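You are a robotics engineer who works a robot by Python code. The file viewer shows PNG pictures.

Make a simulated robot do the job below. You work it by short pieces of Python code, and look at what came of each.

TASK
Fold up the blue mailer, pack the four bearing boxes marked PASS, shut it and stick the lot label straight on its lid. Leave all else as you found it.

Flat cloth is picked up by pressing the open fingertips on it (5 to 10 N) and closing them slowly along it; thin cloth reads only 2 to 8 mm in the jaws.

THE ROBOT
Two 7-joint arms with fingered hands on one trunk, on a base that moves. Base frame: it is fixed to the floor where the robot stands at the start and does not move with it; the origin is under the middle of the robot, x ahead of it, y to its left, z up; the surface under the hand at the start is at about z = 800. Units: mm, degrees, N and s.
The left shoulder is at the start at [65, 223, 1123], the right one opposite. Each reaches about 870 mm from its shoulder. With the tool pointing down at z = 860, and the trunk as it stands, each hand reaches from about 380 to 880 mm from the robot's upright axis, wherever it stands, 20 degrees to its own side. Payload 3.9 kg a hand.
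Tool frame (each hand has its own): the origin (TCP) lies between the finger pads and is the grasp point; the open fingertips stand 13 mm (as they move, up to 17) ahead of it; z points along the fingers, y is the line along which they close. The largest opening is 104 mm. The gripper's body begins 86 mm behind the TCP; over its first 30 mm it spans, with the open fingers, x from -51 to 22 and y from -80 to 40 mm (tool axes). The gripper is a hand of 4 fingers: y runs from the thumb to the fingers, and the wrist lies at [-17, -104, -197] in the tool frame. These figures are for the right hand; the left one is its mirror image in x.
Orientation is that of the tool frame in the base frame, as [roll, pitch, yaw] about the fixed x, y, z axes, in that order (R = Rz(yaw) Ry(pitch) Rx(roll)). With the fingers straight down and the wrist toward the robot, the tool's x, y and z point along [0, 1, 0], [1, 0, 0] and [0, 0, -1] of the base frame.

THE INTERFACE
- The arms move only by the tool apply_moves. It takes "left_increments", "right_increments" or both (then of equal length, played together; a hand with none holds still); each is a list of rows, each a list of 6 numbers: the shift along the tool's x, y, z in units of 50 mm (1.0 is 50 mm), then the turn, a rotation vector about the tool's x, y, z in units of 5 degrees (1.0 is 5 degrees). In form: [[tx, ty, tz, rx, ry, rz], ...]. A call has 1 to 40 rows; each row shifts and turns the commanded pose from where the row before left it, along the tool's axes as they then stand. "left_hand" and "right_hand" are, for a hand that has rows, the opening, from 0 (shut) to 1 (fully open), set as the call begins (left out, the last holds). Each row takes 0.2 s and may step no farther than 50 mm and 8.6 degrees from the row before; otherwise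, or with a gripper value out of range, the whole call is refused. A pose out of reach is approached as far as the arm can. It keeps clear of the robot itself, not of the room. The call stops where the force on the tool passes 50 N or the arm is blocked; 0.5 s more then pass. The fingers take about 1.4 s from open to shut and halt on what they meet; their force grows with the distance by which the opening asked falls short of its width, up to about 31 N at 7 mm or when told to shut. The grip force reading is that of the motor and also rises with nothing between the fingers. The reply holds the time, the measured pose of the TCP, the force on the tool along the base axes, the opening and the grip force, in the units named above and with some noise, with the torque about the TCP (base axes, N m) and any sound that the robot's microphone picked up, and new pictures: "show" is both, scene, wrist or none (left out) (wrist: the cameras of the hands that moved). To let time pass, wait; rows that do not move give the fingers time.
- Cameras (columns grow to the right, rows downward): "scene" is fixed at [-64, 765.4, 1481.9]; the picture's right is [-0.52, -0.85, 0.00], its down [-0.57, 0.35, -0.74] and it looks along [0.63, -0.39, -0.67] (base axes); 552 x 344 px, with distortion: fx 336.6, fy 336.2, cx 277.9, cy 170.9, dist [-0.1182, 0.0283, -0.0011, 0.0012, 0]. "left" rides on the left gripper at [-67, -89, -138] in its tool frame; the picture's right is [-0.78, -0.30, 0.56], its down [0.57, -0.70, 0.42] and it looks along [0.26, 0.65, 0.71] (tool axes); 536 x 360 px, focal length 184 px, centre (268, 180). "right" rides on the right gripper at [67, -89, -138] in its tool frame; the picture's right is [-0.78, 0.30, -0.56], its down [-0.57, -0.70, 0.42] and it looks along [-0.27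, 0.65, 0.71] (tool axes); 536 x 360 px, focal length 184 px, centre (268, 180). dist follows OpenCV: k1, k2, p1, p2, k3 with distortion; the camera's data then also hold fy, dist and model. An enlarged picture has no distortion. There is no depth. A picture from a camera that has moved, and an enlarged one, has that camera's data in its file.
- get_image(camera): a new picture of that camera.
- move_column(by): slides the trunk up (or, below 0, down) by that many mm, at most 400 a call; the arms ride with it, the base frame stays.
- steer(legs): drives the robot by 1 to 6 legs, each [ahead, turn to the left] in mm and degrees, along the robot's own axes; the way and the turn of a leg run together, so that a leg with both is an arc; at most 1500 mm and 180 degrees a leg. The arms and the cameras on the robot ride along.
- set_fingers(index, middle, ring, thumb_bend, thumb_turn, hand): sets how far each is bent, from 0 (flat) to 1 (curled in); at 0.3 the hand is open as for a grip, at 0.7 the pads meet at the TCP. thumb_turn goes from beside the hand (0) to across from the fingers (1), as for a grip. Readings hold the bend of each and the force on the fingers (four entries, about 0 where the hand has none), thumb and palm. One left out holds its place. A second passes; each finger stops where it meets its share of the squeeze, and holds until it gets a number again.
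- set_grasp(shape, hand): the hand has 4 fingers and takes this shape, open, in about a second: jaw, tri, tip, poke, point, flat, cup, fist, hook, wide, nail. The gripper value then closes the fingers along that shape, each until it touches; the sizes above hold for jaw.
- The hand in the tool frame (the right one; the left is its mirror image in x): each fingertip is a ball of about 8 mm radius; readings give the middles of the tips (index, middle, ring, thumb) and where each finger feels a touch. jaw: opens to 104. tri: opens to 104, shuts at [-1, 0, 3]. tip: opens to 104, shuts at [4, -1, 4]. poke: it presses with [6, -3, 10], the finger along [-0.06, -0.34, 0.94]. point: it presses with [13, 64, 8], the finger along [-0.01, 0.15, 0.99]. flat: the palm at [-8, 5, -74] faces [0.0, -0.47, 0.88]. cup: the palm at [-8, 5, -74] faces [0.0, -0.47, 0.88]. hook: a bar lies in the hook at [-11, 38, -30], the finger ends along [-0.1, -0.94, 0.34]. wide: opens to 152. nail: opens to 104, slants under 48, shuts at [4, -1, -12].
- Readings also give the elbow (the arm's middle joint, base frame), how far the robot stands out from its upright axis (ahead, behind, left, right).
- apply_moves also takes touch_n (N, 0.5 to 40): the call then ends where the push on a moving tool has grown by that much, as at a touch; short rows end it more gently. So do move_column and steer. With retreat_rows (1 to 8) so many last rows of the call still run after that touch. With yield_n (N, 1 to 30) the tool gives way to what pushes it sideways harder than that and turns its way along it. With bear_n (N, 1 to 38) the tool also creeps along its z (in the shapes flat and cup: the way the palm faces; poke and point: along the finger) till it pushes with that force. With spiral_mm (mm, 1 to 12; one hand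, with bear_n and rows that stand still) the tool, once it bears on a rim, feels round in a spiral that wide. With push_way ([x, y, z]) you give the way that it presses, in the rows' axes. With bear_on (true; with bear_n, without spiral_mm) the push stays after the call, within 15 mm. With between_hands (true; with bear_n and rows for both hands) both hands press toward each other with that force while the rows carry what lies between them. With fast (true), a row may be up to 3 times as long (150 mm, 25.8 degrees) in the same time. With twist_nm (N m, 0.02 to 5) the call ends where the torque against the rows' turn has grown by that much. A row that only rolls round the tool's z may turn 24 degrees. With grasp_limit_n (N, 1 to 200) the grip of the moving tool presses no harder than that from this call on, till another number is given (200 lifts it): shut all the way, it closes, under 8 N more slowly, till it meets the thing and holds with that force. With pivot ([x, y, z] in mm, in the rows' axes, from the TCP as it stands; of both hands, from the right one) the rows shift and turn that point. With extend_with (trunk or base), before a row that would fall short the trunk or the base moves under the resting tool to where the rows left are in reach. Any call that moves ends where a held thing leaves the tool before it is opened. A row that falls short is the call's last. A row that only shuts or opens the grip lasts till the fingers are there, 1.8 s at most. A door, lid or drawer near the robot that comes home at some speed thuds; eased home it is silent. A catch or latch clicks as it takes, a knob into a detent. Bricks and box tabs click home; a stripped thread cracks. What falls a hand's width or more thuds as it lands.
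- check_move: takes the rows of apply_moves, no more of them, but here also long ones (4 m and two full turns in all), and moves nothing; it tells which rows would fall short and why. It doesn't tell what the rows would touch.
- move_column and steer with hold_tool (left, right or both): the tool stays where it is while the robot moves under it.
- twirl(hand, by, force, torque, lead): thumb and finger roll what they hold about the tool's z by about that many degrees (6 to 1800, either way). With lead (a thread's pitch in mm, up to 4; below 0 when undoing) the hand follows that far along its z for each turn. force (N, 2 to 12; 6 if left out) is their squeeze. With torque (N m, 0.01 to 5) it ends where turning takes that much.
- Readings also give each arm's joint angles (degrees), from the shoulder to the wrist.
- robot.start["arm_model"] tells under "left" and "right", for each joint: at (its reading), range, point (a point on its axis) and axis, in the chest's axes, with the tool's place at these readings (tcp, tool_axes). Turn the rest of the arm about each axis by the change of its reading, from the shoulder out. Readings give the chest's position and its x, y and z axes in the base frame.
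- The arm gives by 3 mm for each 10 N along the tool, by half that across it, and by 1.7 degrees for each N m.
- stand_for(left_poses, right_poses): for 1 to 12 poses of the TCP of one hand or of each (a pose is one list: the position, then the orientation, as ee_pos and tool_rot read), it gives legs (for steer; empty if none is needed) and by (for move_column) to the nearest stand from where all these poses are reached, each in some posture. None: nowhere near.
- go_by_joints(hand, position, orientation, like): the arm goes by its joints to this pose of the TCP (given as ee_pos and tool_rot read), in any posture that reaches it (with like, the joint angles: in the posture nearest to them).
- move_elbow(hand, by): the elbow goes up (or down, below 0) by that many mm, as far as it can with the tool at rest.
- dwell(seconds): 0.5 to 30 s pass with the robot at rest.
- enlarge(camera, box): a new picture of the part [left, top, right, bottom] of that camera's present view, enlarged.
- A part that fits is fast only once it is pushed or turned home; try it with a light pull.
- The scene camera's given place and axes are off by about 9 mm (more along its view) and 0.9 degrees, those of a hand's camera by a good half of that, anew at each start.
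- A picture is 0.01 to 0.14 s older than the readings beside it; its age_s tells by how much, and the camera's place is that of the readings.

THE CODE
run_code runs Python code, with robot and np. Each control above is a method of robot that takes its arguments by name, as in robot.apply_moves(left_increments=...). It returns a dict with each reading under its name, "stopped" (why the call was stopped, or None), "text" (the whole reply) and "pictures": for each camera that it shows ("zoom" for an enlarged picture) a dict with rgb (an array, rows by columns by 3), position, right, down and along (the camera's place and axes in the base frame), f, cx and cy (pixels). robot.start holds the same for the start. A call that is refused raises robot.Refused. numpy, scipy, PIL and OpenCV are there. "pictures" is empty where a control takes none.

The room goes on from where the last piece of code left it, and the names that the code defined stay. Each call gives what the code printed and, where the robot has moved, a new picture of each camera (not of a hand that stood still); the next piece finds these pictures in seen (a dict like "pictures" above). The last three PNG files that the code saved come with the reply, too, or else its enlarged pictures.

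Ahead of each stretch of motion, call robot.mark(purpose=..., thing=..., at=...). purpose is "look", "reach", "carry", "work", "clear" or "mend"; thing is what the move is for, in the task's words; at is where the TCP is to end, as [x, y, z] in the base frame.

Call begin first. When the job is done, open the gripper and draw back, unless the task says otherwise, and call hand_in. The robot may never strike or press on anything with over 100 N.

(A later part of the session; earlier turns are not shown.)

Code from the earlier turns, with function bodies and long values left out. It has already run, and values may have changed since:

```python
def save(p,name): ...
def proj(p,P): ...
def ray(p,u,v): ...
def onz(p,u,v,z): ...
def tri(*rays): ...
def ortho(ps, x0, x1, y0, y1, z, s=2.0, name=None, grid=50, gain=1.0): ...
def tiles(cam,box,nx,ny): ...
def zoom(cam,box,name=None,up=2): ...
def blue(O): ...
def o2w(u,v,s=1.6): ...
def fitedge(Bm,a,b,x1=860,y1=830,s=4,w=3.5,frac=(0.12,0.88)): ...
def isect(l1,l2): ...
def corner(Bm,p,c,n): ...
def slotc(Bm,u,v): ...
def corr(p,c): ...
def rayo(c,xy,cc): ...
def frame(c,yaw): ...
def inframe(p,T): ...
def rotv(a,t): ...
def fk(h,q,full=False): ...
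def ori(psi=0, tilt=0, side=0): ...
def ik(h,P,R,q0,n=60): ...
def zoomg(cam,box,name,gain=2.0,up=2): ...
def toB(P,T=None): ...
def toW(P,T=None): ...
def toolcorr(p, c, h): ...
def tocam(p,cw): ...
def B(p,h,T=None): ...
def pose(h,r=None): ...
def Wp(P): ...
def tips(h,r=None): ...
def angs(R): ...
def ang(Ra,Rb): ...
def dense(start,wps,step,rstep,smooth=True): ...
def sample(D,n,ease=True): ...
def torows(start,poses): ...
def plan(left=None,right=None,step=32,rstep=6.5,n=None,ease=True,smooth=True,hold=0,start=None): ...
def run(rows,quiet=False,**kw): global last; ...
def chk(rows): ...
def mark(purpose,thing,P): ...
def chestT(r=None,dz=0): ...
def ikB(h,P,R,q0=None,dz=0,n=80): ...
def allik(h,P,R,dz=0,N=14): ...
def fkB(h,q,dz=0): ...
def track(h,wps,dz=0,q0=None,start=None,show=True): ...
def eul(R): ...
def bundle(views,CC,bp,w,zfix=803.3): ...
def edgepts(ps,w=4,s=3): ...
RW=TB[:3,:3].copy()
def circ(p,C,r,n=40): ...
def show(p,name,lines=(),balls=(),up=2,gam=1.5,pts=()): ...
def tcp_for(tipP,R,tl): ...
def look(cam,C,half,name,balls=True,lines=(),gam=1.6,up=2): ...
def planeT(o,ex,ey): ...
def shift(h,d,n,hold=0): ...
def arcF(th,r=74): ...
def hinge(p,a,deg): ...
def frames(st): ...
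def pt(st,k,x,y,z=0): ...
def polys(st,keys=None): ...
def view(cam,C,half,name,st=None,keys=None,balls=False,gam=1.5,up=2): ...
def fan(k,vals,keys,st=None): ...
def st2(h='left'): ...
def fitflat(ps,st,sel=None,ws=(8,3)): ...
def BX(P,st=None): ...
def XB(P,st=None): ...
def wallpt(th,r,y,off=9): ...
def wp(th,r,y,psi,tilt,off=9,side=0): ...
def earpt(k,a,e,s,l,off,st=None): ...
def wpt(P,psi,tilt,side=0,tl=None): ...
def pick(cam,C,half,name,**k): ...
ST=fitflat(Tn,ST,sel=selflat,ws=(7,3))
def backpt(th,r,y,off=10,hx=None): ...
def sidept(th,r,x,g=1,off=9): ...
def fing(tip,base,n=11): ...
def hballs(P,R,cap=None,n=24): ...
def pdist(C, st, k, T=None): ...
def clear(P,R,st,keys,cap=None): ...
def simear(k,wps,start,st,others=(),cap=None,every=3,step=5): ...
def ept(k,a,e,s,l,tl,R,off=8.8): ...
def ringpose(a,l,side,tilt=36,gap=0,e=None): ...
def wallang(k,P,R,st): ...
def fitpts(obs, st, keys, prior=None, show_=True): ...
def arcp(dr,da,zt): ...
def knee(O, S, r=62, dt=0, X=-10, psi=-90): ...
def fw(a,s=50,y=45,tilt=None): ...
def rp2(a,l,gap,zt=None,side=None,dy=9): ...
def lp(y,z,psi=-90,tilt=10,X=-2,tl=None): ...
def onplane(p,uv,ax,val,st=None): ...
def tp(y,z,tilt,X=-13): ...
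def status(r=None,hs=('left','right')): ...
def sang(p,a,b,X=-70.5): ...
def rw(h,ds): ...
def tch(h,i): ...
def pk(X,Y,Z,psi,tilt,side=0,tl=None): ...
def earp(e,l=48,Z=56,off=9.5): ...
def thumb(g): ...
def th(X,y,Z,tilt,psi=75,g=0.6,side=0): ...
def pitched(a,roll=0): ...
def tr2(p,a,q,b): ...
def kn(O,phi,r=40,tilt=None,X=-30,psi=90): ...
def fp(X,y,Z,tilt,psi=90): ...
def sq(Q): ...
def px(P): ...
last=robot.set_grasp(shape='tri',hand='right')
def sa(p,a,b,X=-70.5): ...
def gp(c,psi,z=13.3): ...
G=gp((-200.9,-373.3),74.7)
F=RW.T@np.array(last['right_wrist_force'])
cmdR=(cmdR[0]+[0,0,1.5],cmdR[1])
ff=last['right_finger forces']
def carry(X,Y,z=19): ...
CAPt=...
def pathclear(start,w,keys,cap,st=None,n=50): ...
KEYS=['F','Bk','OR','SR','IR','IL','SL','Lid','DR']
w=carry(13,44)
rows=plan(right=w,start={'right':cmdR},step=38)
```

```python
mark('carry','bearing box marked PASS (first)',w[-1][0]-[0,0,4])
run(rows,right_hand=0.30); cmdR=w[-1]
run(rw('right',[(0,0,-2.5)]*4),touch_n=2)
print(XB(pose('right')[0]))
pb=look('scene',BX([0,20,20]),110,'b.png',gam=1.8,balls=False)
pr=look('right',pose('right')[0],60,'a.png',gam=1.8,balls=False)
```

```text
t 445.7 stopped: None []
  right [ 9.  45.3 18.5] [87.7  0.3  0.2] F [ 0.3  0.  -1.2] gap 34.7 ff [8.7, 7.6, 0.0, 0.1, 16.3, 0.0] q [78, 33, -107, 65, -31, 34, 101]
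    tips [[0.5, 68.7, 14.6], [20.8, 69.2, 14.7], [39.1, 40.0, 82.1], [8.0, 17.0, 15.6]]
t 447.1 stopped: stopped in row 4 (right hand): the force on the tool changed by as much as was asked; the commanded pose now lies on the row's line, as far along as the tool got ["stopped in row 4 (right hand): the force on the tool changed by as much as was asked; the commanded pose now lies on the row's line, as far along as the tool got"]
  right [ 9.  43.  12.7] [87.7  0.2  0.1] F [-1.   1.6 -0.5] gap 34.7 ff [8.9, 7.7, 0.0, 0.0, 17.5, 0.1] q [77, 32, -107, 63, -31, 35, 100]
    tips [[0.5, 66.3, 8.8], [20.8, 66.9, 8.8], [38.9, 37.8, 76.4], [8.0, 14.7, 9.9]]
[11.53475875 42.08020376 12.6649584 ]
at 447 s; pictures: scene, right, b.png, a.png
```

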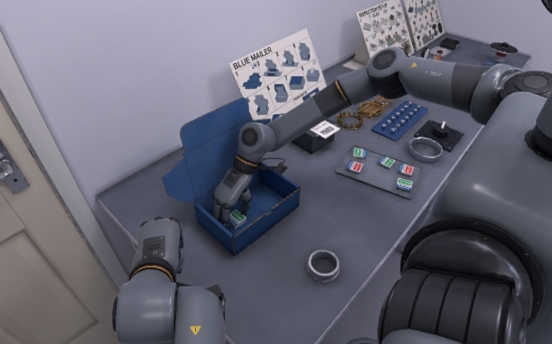

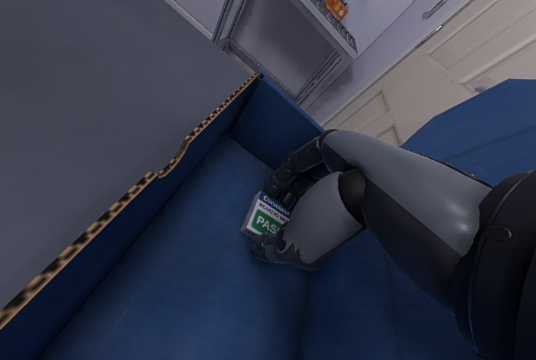

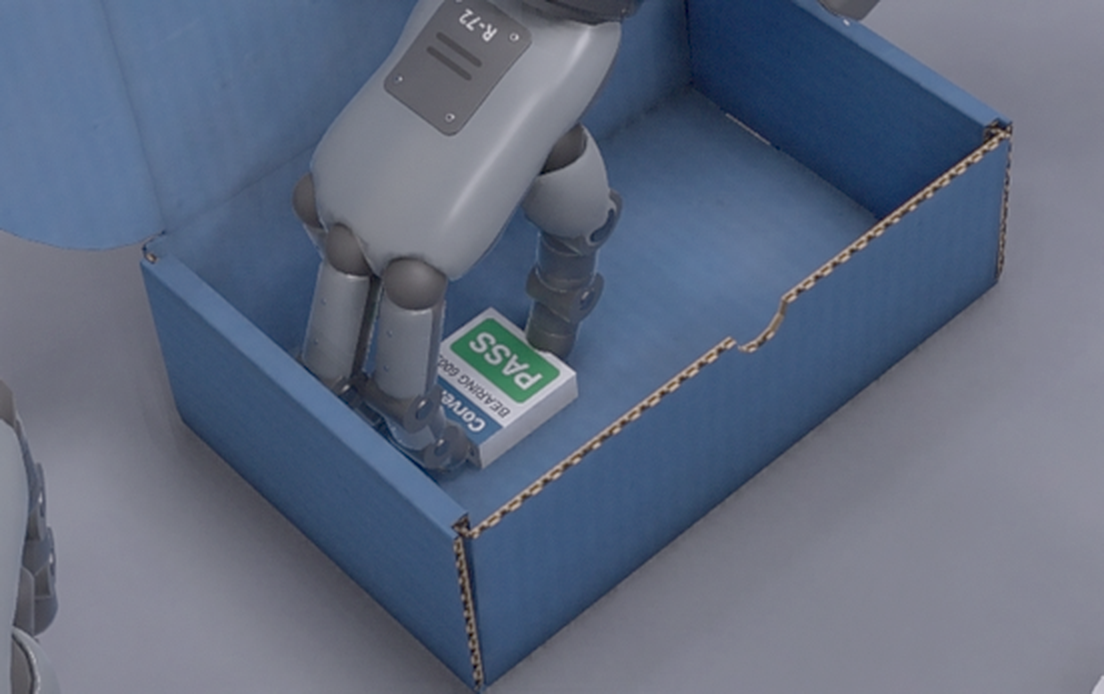

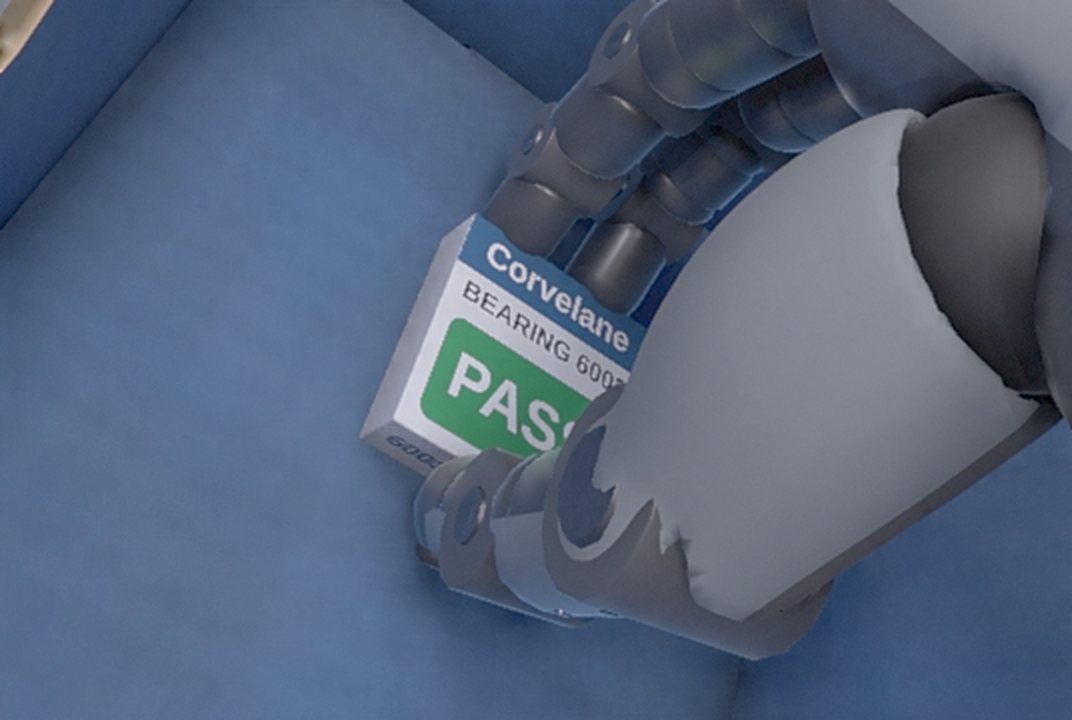

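```python
for uv in [(190,97),(500,150),(800,193),(940,695),(700,730),(905,490)]: print(uv,np.round(onz(pr0 if 'pr0' in globals() else pr,uv[0]/2,uv[1]/2,6),1)) if False else None
def back(G,zs=None):
    P0,R0_=pose('right'); a=angs(R0_)[0]; b=angs(G[1])[0]; d=G[0]-P0
    up=P0+np.array([0,0,55.]); o=P0+d*0.10; o[2]=104
    mid=P0+d*0.55; mid[2]=108; pre=G[0]-d*0.05; pre[2]=66; dn=G[0]+np.array([0,0,20.])
    return [(up,R0_),(o,ori(a+(b-a)*0.1,0)),(mid,ori(a+(b-a)*0.65,0)),(pre,G[1]),(dn,G[1]),G]
G=gp((-266.6,-377.3),108.8,14.8); w=back(G)
CAPo={k:v for k,v in CAPt.items() if k[0]!='o'}
print(pathclear(pose('right'),w,KEYS,CAPo))
rows=plan(right=w,step=38); rows['right_increments']=[[0.]*6]+rows['right_increments']
txt=robot.check_move(**rows)['text'].split('\n')[0]; print(len(rows['right_increments']),txt)
if 'every row' in txt:
    mark('reach','bearing box marked PASS (second)',G[0])
    run(rows,right_hand=0.5); cmdR=G
    pr=look('right',G[0],45,'a.png',gam=1.5,balls=False)
    pb=look('scene',BX([0,20,20]),110,'b.png',gam=1.8,balls=False)
```

```text
{'F': (20.4, 'i0', 16), 'Bk': (25.8, 'r23', 0), 'OR': (21.1, 't0', 17), 'SR': (20.6, 't0', 16), 'IR': (20.6, 't0', 16), 'IL': (12.9, 'm23', 0), 'SL': (13.4, 'm23', 0), 'Lid': (18.4, 'w23', 0), 'DR': (30.3, 'w23', 0)}
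19 every row is in reach
t 452.1 stopped: None []
  right [-267.1 -379.    14.6] [108.9  -0.1   0.2] F [-0.2  0.1  0.1] gap 52.5 ff [0.0, 0.0, 0.0, 0.0, 0.0, 0.1] q [59, 104, -115, 104, -37, 54, 40]
    tips [[-287.4, -349.9, 10.4], [-267.4, -344.1, 10.4], [-236.5, -376.5, 67.9], [-256.1, -412.4, 11.9]]
at 452 s; pictures: scene, right, a.png, b.png
```

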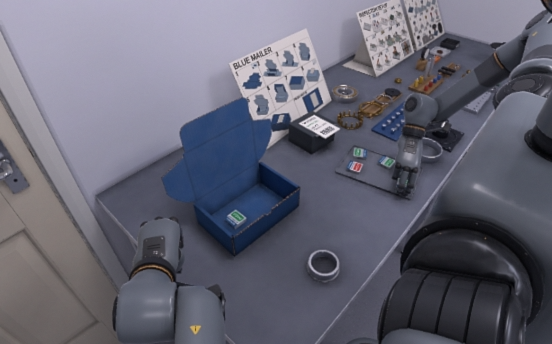

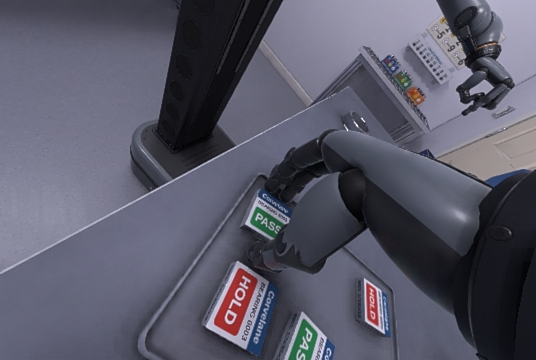

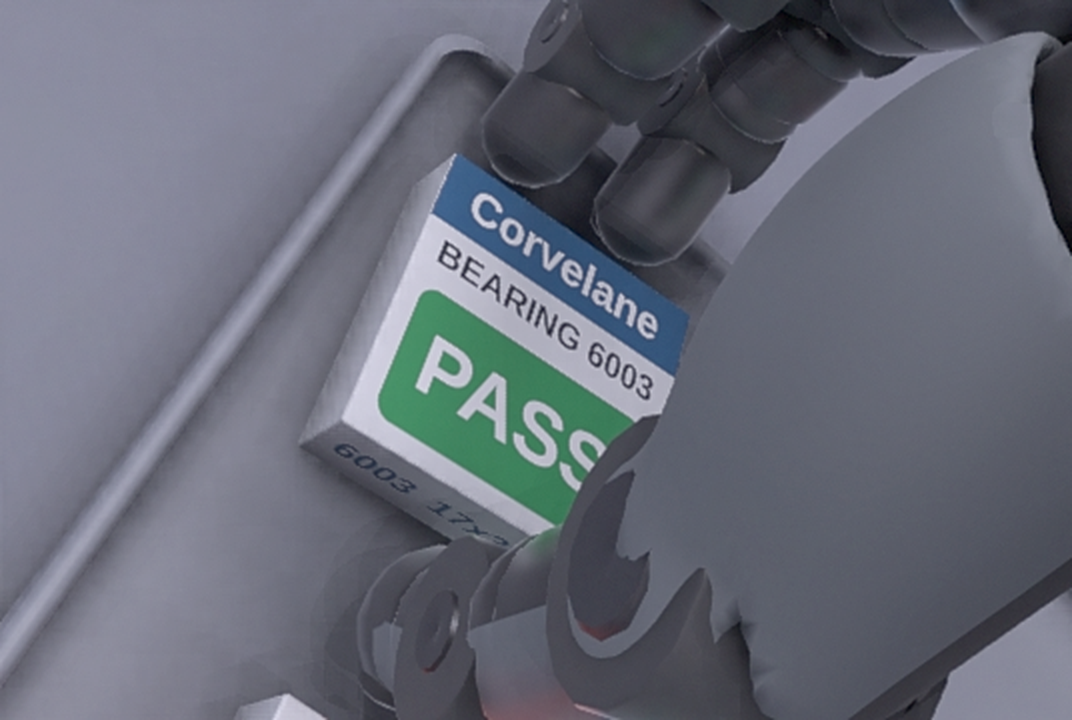

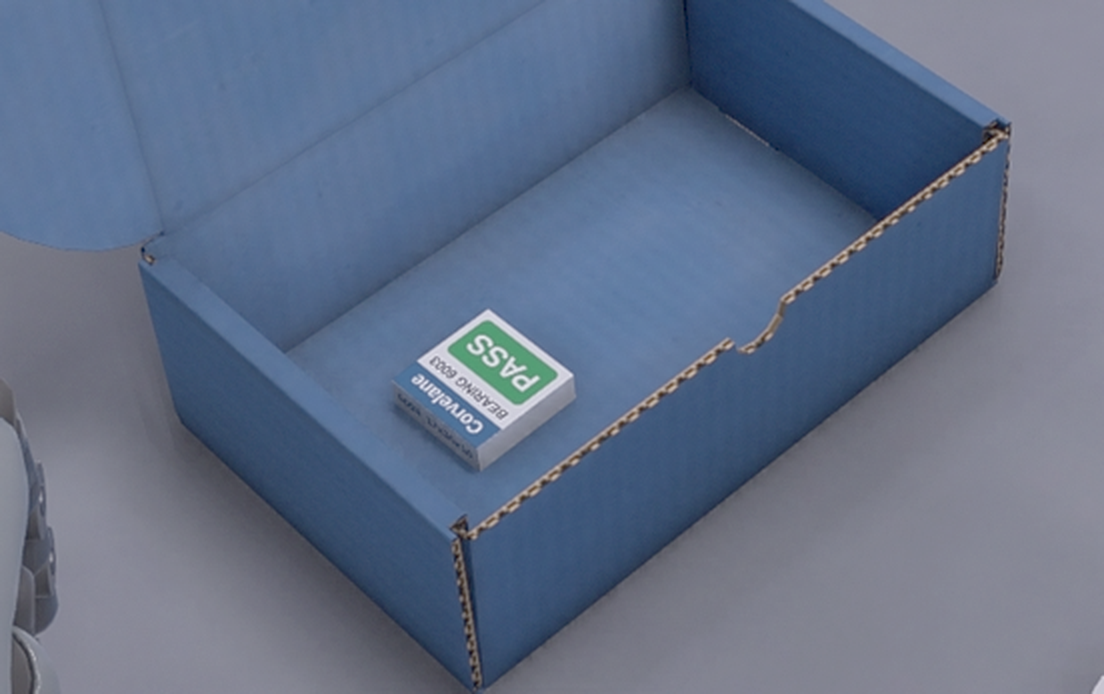

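```python
def pack(name,X,Y):
    global cmdR
    run({'right_increments':[[0.]*6]*2},right_hand=0.30)
    ff=last['right_finger forces']
    if not(ff[4]>6 and 32<last['right_finger_gap']<43): print('no grip'); return False
    w=carry(X,Y,13.2); c=pathclear(cmdR,w,KEYS,CAPt); print(c)
    rows=plan(right=w,start={'right':cmdR},step=38,hold=0); txt=robot.check_move(**rows)['text'].split('\n')[0]; print(len(rows['right_increments']),txt)
    if 'every row' not in txt or min(v[0] for v in c.values())<4: return False
    mark('carry',name,w[-1][0]); run(rows); cmdR=w[-1]; print(XB(pose('right')[0])); return True
ok=pack('bearing box marked PASS (second)',-35,43)
pb=look('scene',BX([0,20,20]),110,'b.png',gam=1.8,balls=False)
pr=look('right',pose('right')[0],60,'a.png',gam=1.8,balls=False)
pt2=look('scene',np.array([-180,-390,10.]),120,'c.png',gam=1.4,balls=False)
```

```text
t 453.6 stopped: None []
  right [-267.3 -378.9   15.1] [108.9  -0.2   0.2] F [ 0.4 -0.5  0.5] gap 32.8 ff [10.8, 9.9, 0.1, 0.1, 20.7, 0.1] q [59, 104, -115, 104, -37, 54, 40]
    tips [[-283.9, -357.3, 10.9], [-265.1, -350.8, 11.0], [-236.2, -375.6, 75.5], [-257.9, -404.3, 11.8]]
{'F': (13.1, 'o21', 42), 'Bk': (70.4, 'r23', 49), 'OR': (24.5, 'o10', 30), 'SR': (24.6, 'o10', 31), 'IR': (24.6, 'o10', 31), 'IL': (11.8, 'm23', 48), 'SL': (12.4, 'm23', 48), 'Lid': (63.5, 'w23', 49), 'DR': (71.3, 'w23', 49)}
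17 every row is in reach
t 457.5 stopped: None []
  right [-36.9  47.9  14.2] [88.   0.   0.1] F [ 0.5 -0.4  1.2] gap 34.3 ff [7.2, 7.0, 0.1, 0.0, 14.7, 0.0] q [78, 37, -106, 75, -40, 29, 109]
    tips [[-44.8, 73.3, 10.1], [-25.1, 72.7, 9.7], [-7.1, 41.7, 77.9], [-38.1, 19.6, 10.9]]
[-34.56951939  45.17787021  14.1649584 ]
at 458 s; pictures: scene, right, b.png, a.png, c.png
```

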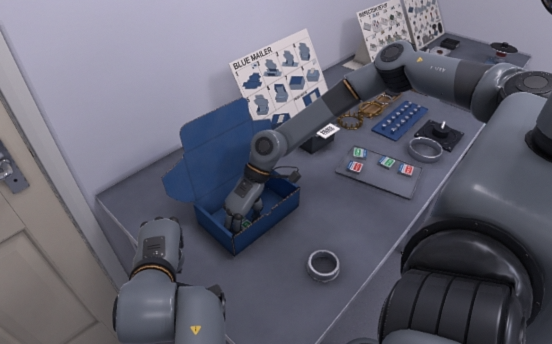

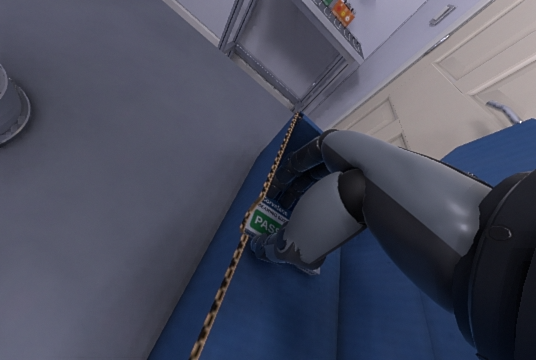

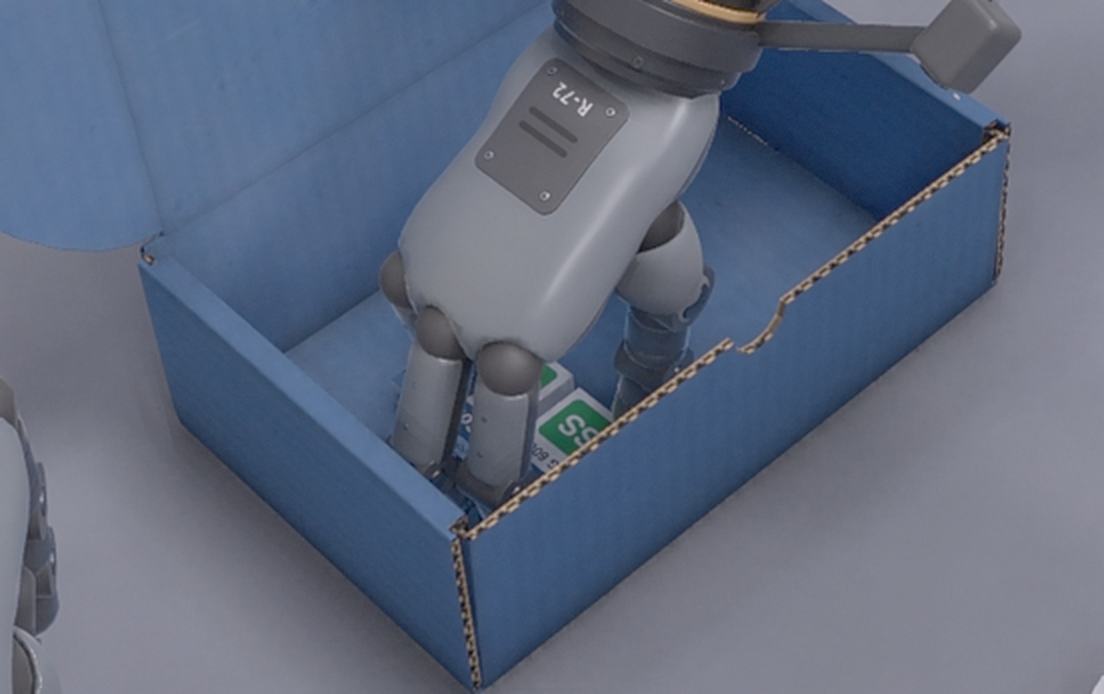

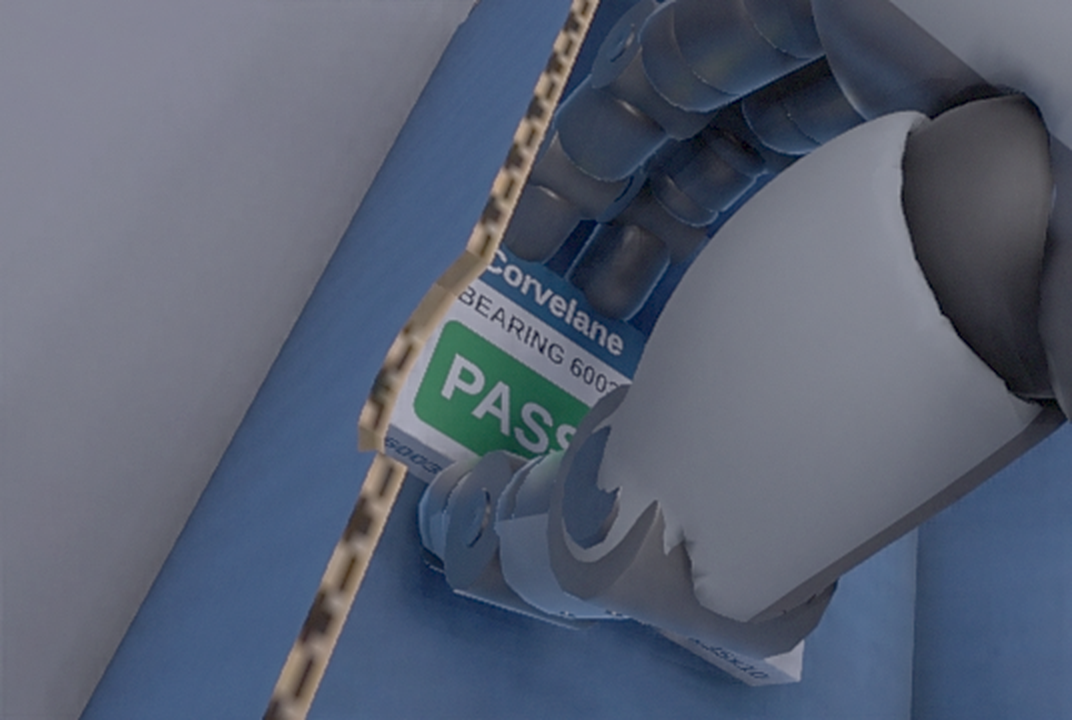

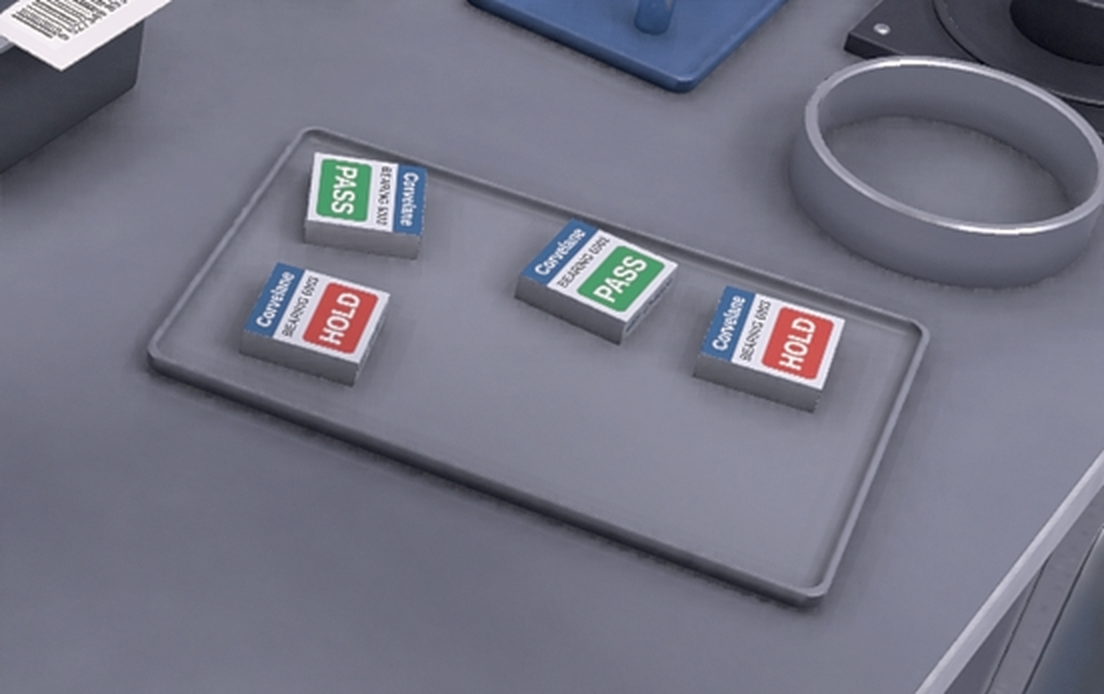

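```python
Gc=np.array([-175.6,-437.8])+np.array([2.5,5.0]); G=gp(Gc,3.3,14.6); w=back(G)
print(pathclear(pose('right'),w,KEYS,CAPo))
rows=plan(right=w[:-1],start={'right':cmdR},step=38,rstep=7.5); rows['right_increments']=[[0.]*6]+rows['right_increments']
txt=robot.check_move(**rows)['text'].split('\n')[0]; print(len(rows['right_increments']),txt)
if 'every row' in txt:
    mark('reach','bearing box marked PASS (third)',G[0])
    run(rows,right_hand=0.49); cmdR=w[-2]
    pr=look('right',np.array([-190,-437,10.]),55,'a.png',gam=1.5,balls=True)
    pr2=look('right',np.array([-90,-425,10.]),55,'c.png',gam=1.5,balls=False)
    pb=look('scene',np.array([-180,-430,20.]),70,'b.png',gam=1.5,balls=False)
```

```text
{'F': (15.8, 'i23', 0), 'Bk': (72.0, 'r23', 0), 'OR': (20.9, 'i0', 22), 'SR': (20.0, 'm0', 20), 'IR': (20.0, 'm0', 20), 'IL': (9.6, 'm23', 0), 'SL': (9.7, 'm23', 0), 'Lid': (63.9, 'w23', 0), 'DR': (72.8, 'w23', 0)}
18 every row is in reach
t 464.4 stopped: None []
  right [-168.8 -430.7   34.4] [ 3.7  0.  -0.3] F [-0.3 -0.1 -0.3] gap 51.2 ff [0.0, 0.0, 0.0, 0.1, 0.0, 0.0] q [-24, 22, 35, 112, -128, 70, 148]
    tips [[-136.7, -419.1, 30.0], [-134.3, -439.4, 30.2], [-174.0, -460.1, 88.8], [-203.9, -432.7, 31.0]]
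at 464 s; pictures: scene, right, a.png, c.png, b.png
```

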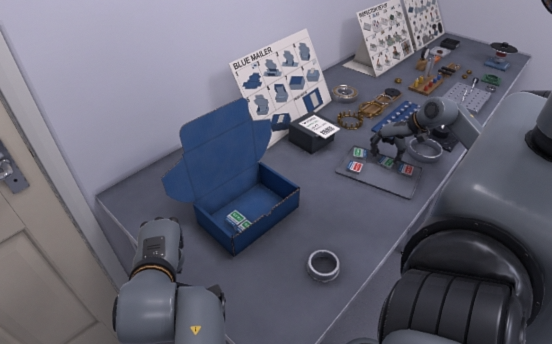

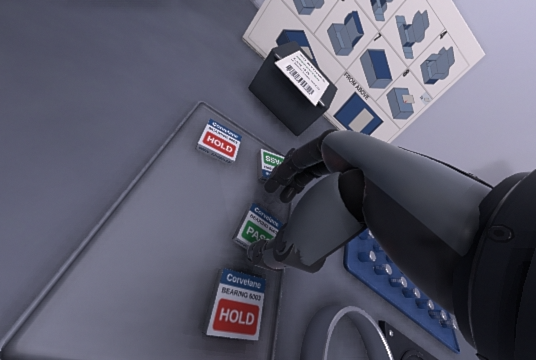

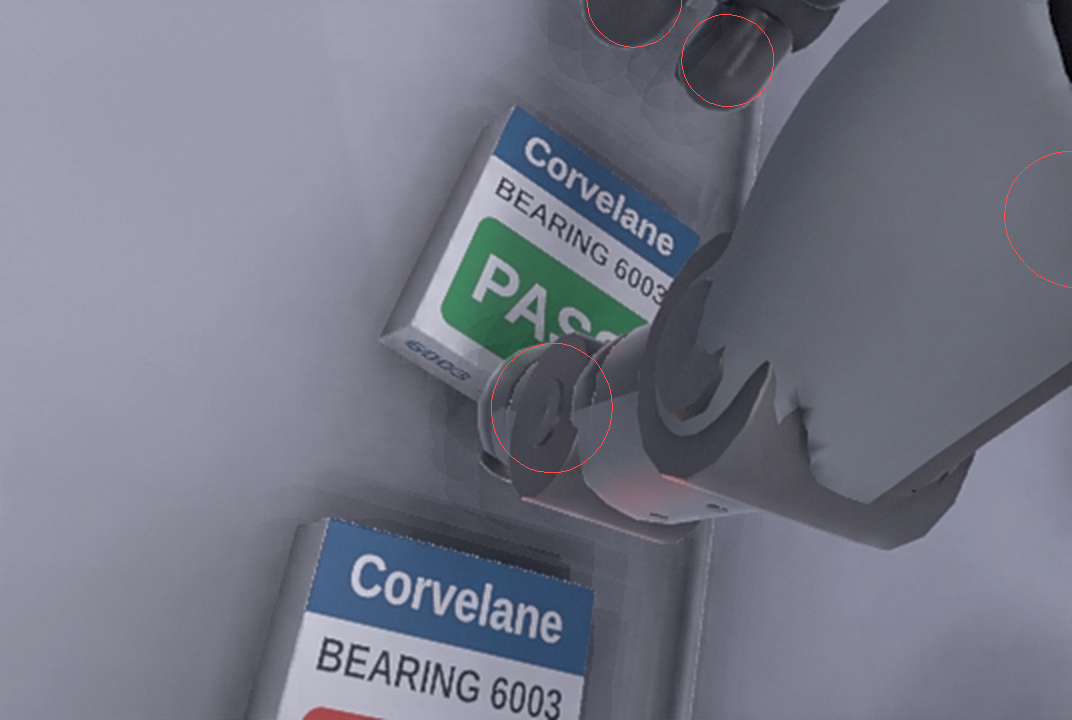

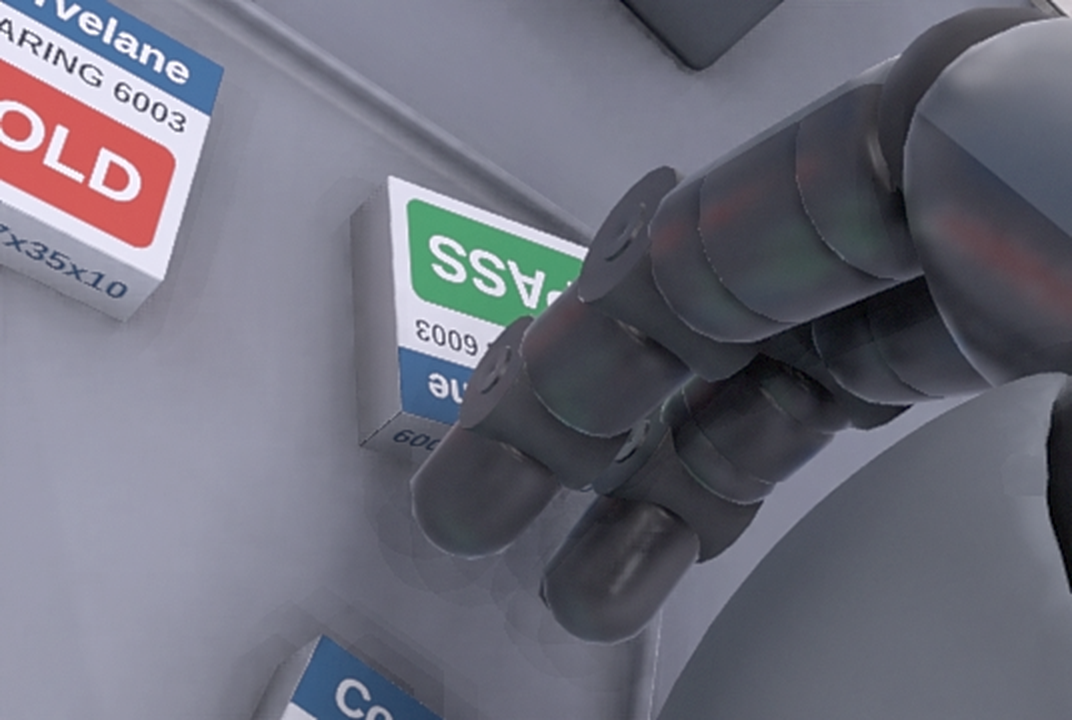

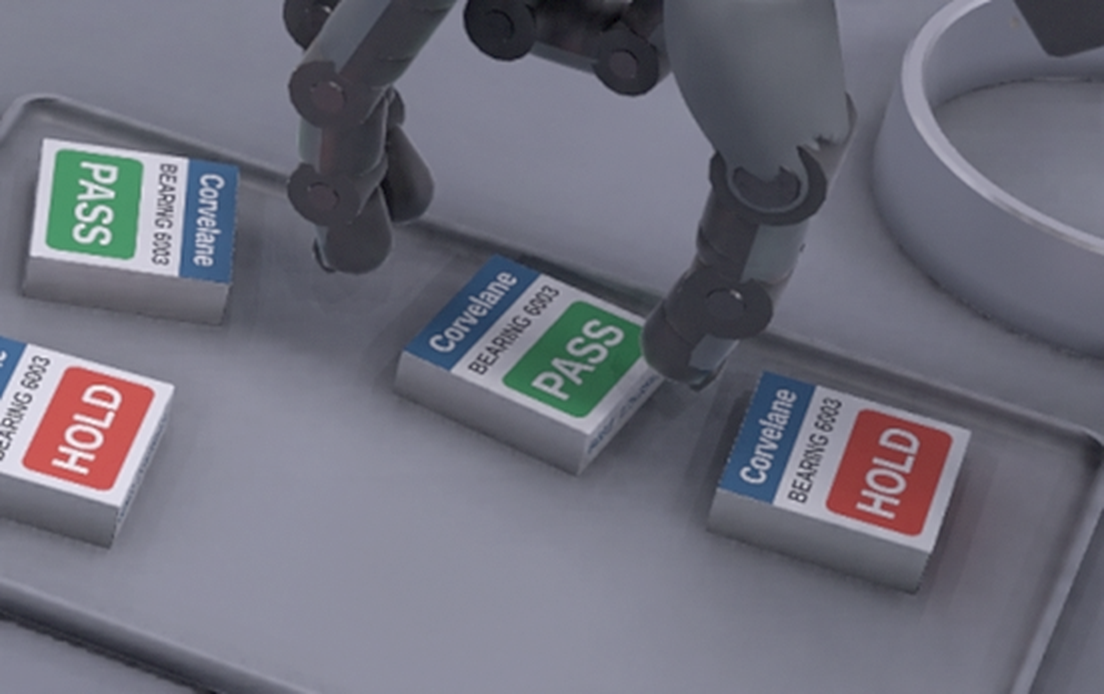

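```python
for nm,uv in [('B fl',(516,105)),('B fr',(699,235)),('B nl',(411,322)),('H2 fl',(329,517)),('H2 fr',(594,590))]: print(nm,np.round(onz(pr,uv[0]/2,uv[1]/2,14.3),1))
for a,b in [((516,105),(402,348)),((411,322),(586,437)),((329,517),(718,487)),((594,590),(760,371)),((699,235),(497,254))]:
    X_,res=tri(ray(pr,a[0]/2,a[1]/2),ray(pb,b[0]/2,b[1]/2)); print(np.round(X_,1),np.round(res,1))
print('A'); 
for a,b in [((388,176),(43,139)),((402,410),(229,283))]:
    X_,res=tri(ray(pr2,a[0]/2,a[1]/2),ray(pb,b[0]/2,b[1]/2)); print(np.round(X_,1),np.round(res,1))
X_,res=tri(ray(pr2,388/2,176/2),ray(pb,28/2,255/2)); print(np.round(X_,1),np.round(res,1))
print('rim',[np.round(onz(pr,u/2,v/2,6),1).tolist() for u,v in [(702,560),(690,700),(757,130)]], np.round(onz(pr2,655/2,650/2,6),1))
print(cmdR[0],last['right_elbow'])
pd=look('right',np.array([60,-375,60.]),70,'a.png',gam=1.5,balls=False)
pbd=look('right',np.array([190,-440,60.]),70,'c.png',gam=1.3,balls=False)
```

```text
B fl [-157.4 -413.9   14.3]
B fr [-156.2 -454.2   14.3]
B nl [-197.9 -415.    14.3]
H2 fl [-225.  -417.3   14.3]
H2 fr [-215.1 -457.    14.3]
[-157.3 -413.8   15.8] [0.9 0.9]
[-198.4 -414.6   15.7] [0.1 0.1]
[-225.9 -416.2   17.6] [0.1 0.1]
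[-216.2 -454.6   18.4] [0.2 0.2]
[-157.6 -452.8   17.8] [0.9 0.9]
A
[ -83.9 -392.9   29.7] [12.7 12.7]
[-119.1 -409.4   14.7] [1. 1.]
[ -81.8 -390.3   13.3] [1. 1.]
rim [[-199.9, -478.5, 6.0], [-218.3, -483.1, 6.0], [-121.5, -463.5, 6.0]] [-118.1 -463.2    6. ]
[-173.15756403 -431.80165818   34.6       ] [36.2, 22.1, 965.4]
at 464 s; pictures: a.png, c.png
```

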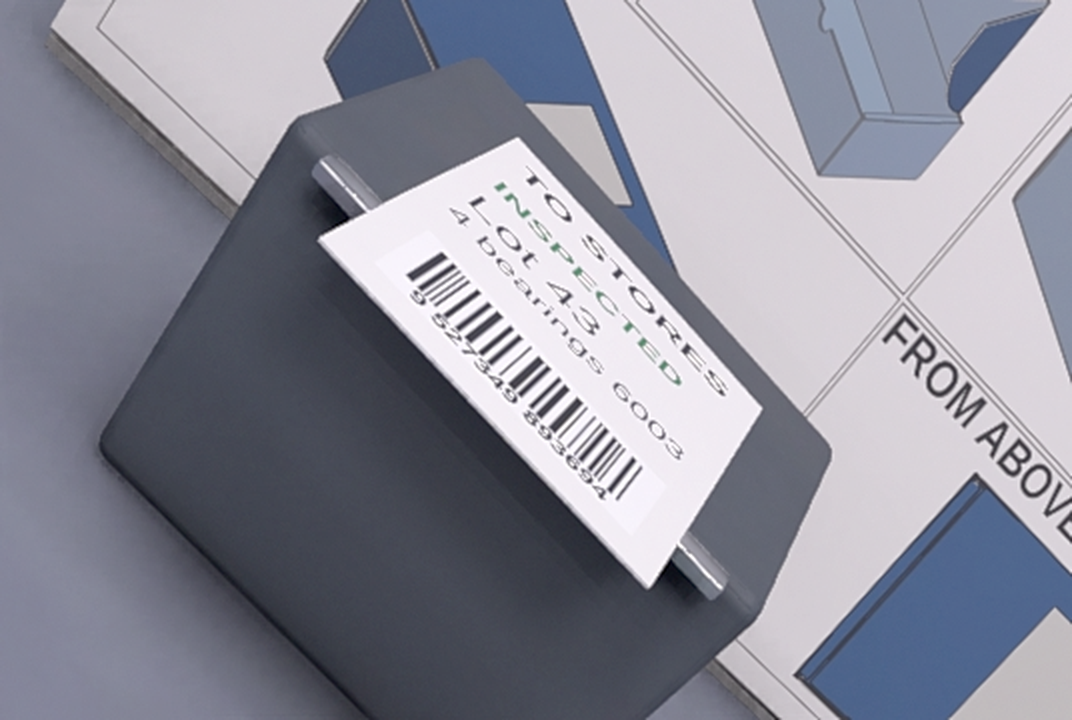

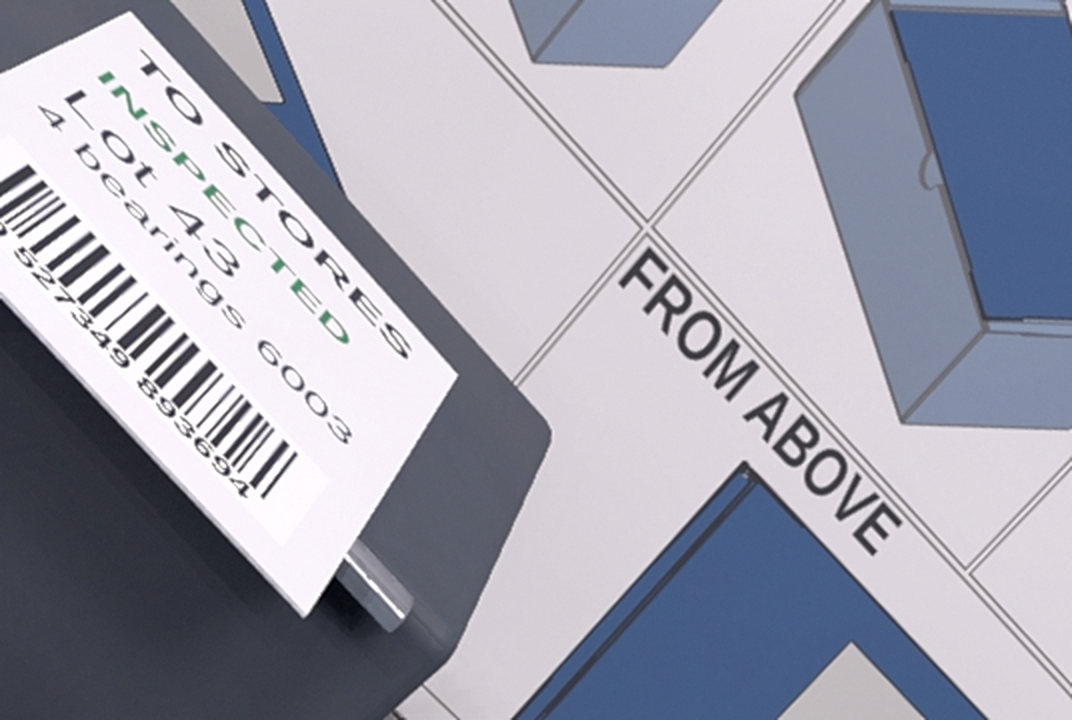

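```python
Plab1=pd
Pb1=B(zoom('right',[318,85,400,140],'c.png'),'right')
Pb2=B(zoom('right',[370,75,440,122],'b.png'),'right')
Plab_s=look('scene',np.array([50,-380,65.]),65,None)
rows=rw('right',[(-3.5,-1.5,-4),(-1,-0.5,-6),(0,0,-6),(0,0,-4)])
run(rows); cmdR=(cmdR[0]+np.array([-4.5,-2,-20]),cmdR[1])
pr=look('right',np.array([-190,-437,10.]),45,'a.png',gam=1.5,balls=False)
```

```text
t 465.6 stopped: None []
  right [-175.5 -433.9   14.8] [ 3.7  0.  -0.3] F [-0.7 -0.1 -0.7] gap 51.2 ff [0.1, 0.0, 0.0, 0.0, 0.0, 0.0] q [-25, 21, 34, 110, -128, 68, 145]
    tips [[-143.3, -422.3, 10.4], [-140.9, -442.6, 10.6], [-180.6, -463.3, 69.2], [-210.5, -435.9, 11.4]]
at 466 s; pictures: scene, right, c.png, b.png, a.png
```

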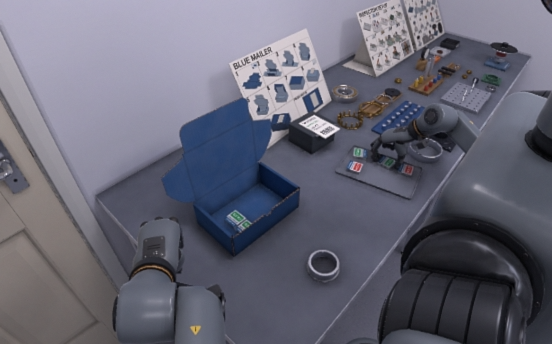

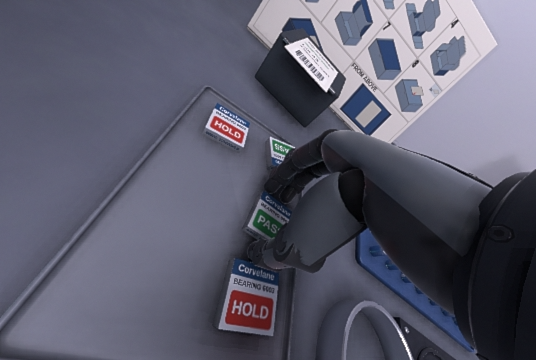

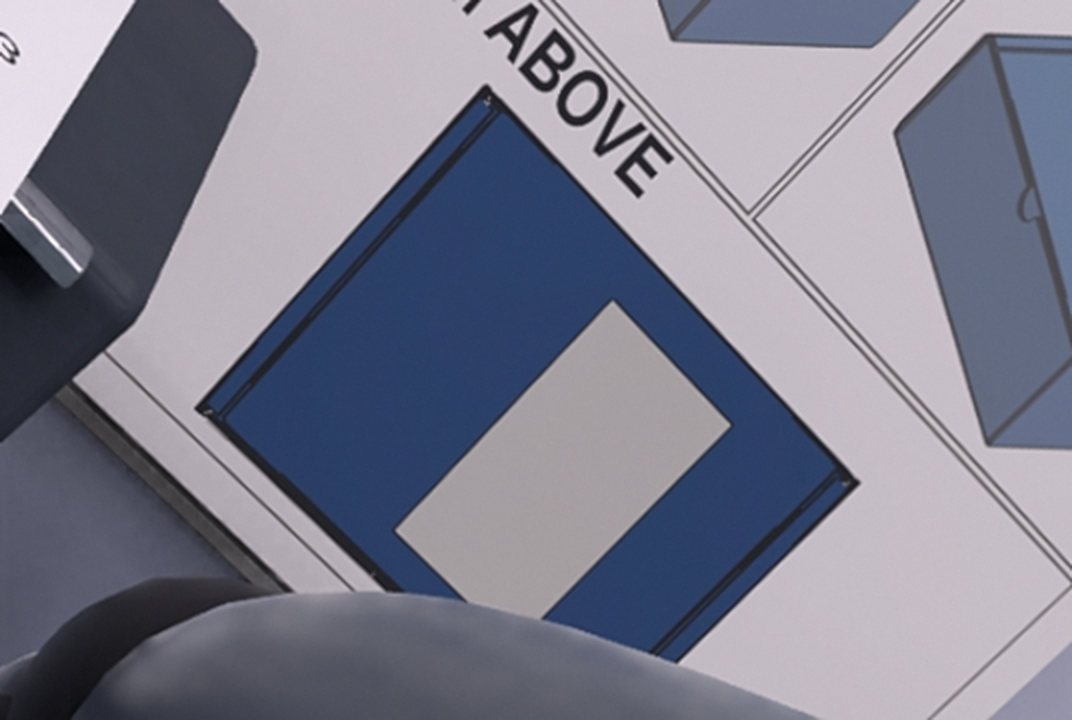

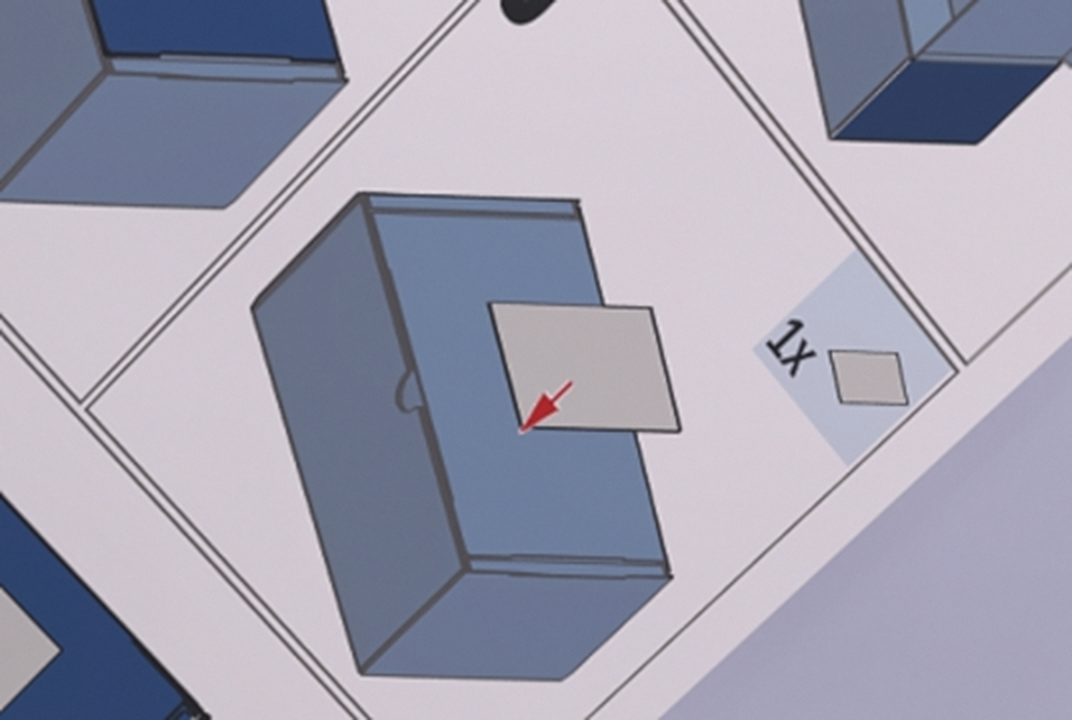

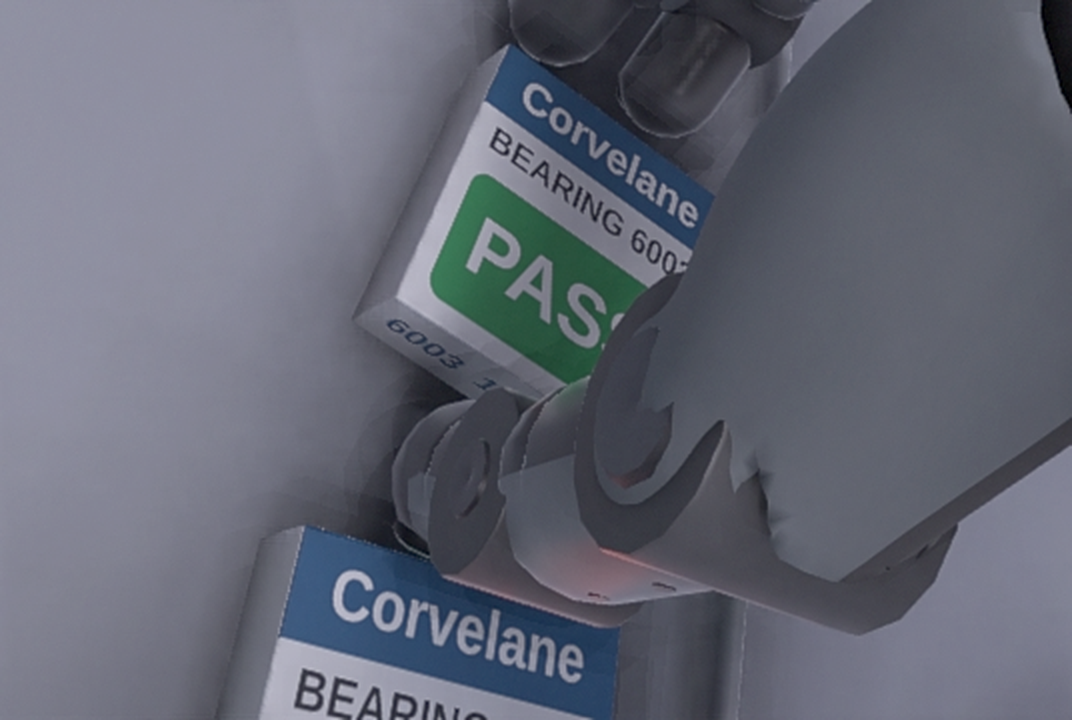

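```python
ok=pack('bearing box marked PASS (third)',13,-22)
pb=look('scene',BX([0,20,20]),110,'b.png',gam=1.8,balls=False)
pr=look('right',pose('right')[0],60,'a.png',gam=1.8,balls=False)
pt2=look('scene',np.array([-100,-400,10.]),70,'c.png',gam=1.4,balls=False)
```

```text
t 467.1 stopped: None []
  right [-175.5 -433.9   14.6] [ 3.7  0.  -0.3] F [0.8 0.4 0.3] gap 32.2 ff [10.7, 10.6, 0.1, 0.0, 21.2, 0.1] q [-25, 21, 34, 110, -128, 68, 145]
    tips [[-151.1, -421.9, 10.3], [-150.8, -443.0, 10.6], [-180.8, -464.8, 75.4], [-203.9, -435.7, 10.9]]
{'F': (35.0, 'o223', 34), 'Bk': (22.7, 'r23', 49), 'OR': (19.8, 'o12', 37), 'SR': (18.5, 't223', 48), 'IR': (18.3, 't223', 49), 'IL': (76.8, 'm23', 48), 'SL': (76.9, 'm23', 48), 'Lid': (19.2, 'w21', 49), 'DR': (15.9, 'w23', 49)}
19 every row is in reach
t 471.4 stopped: None []
  right [  7.8 -18.8  13.9] [87.9 -0.1  0.3] F [ 0.   0.  -0.4] gap 34.1 ff [6.8, 7.9, 0.1, 0.0, 14.5, 0.0] q [34, 15, -17, 63, -121, 80, 107]
    tips [[-1.7, 6.6, 9.7], [19.3, 4.7, 9.8], [38.3, -24.3, 78.2], [5.7, -47.7, 11.0]]
[ 12.82175759 -19.71594203  13.8649584 ]
at 471 s; pictures: scene, right, b.png, a.png, c.png
```

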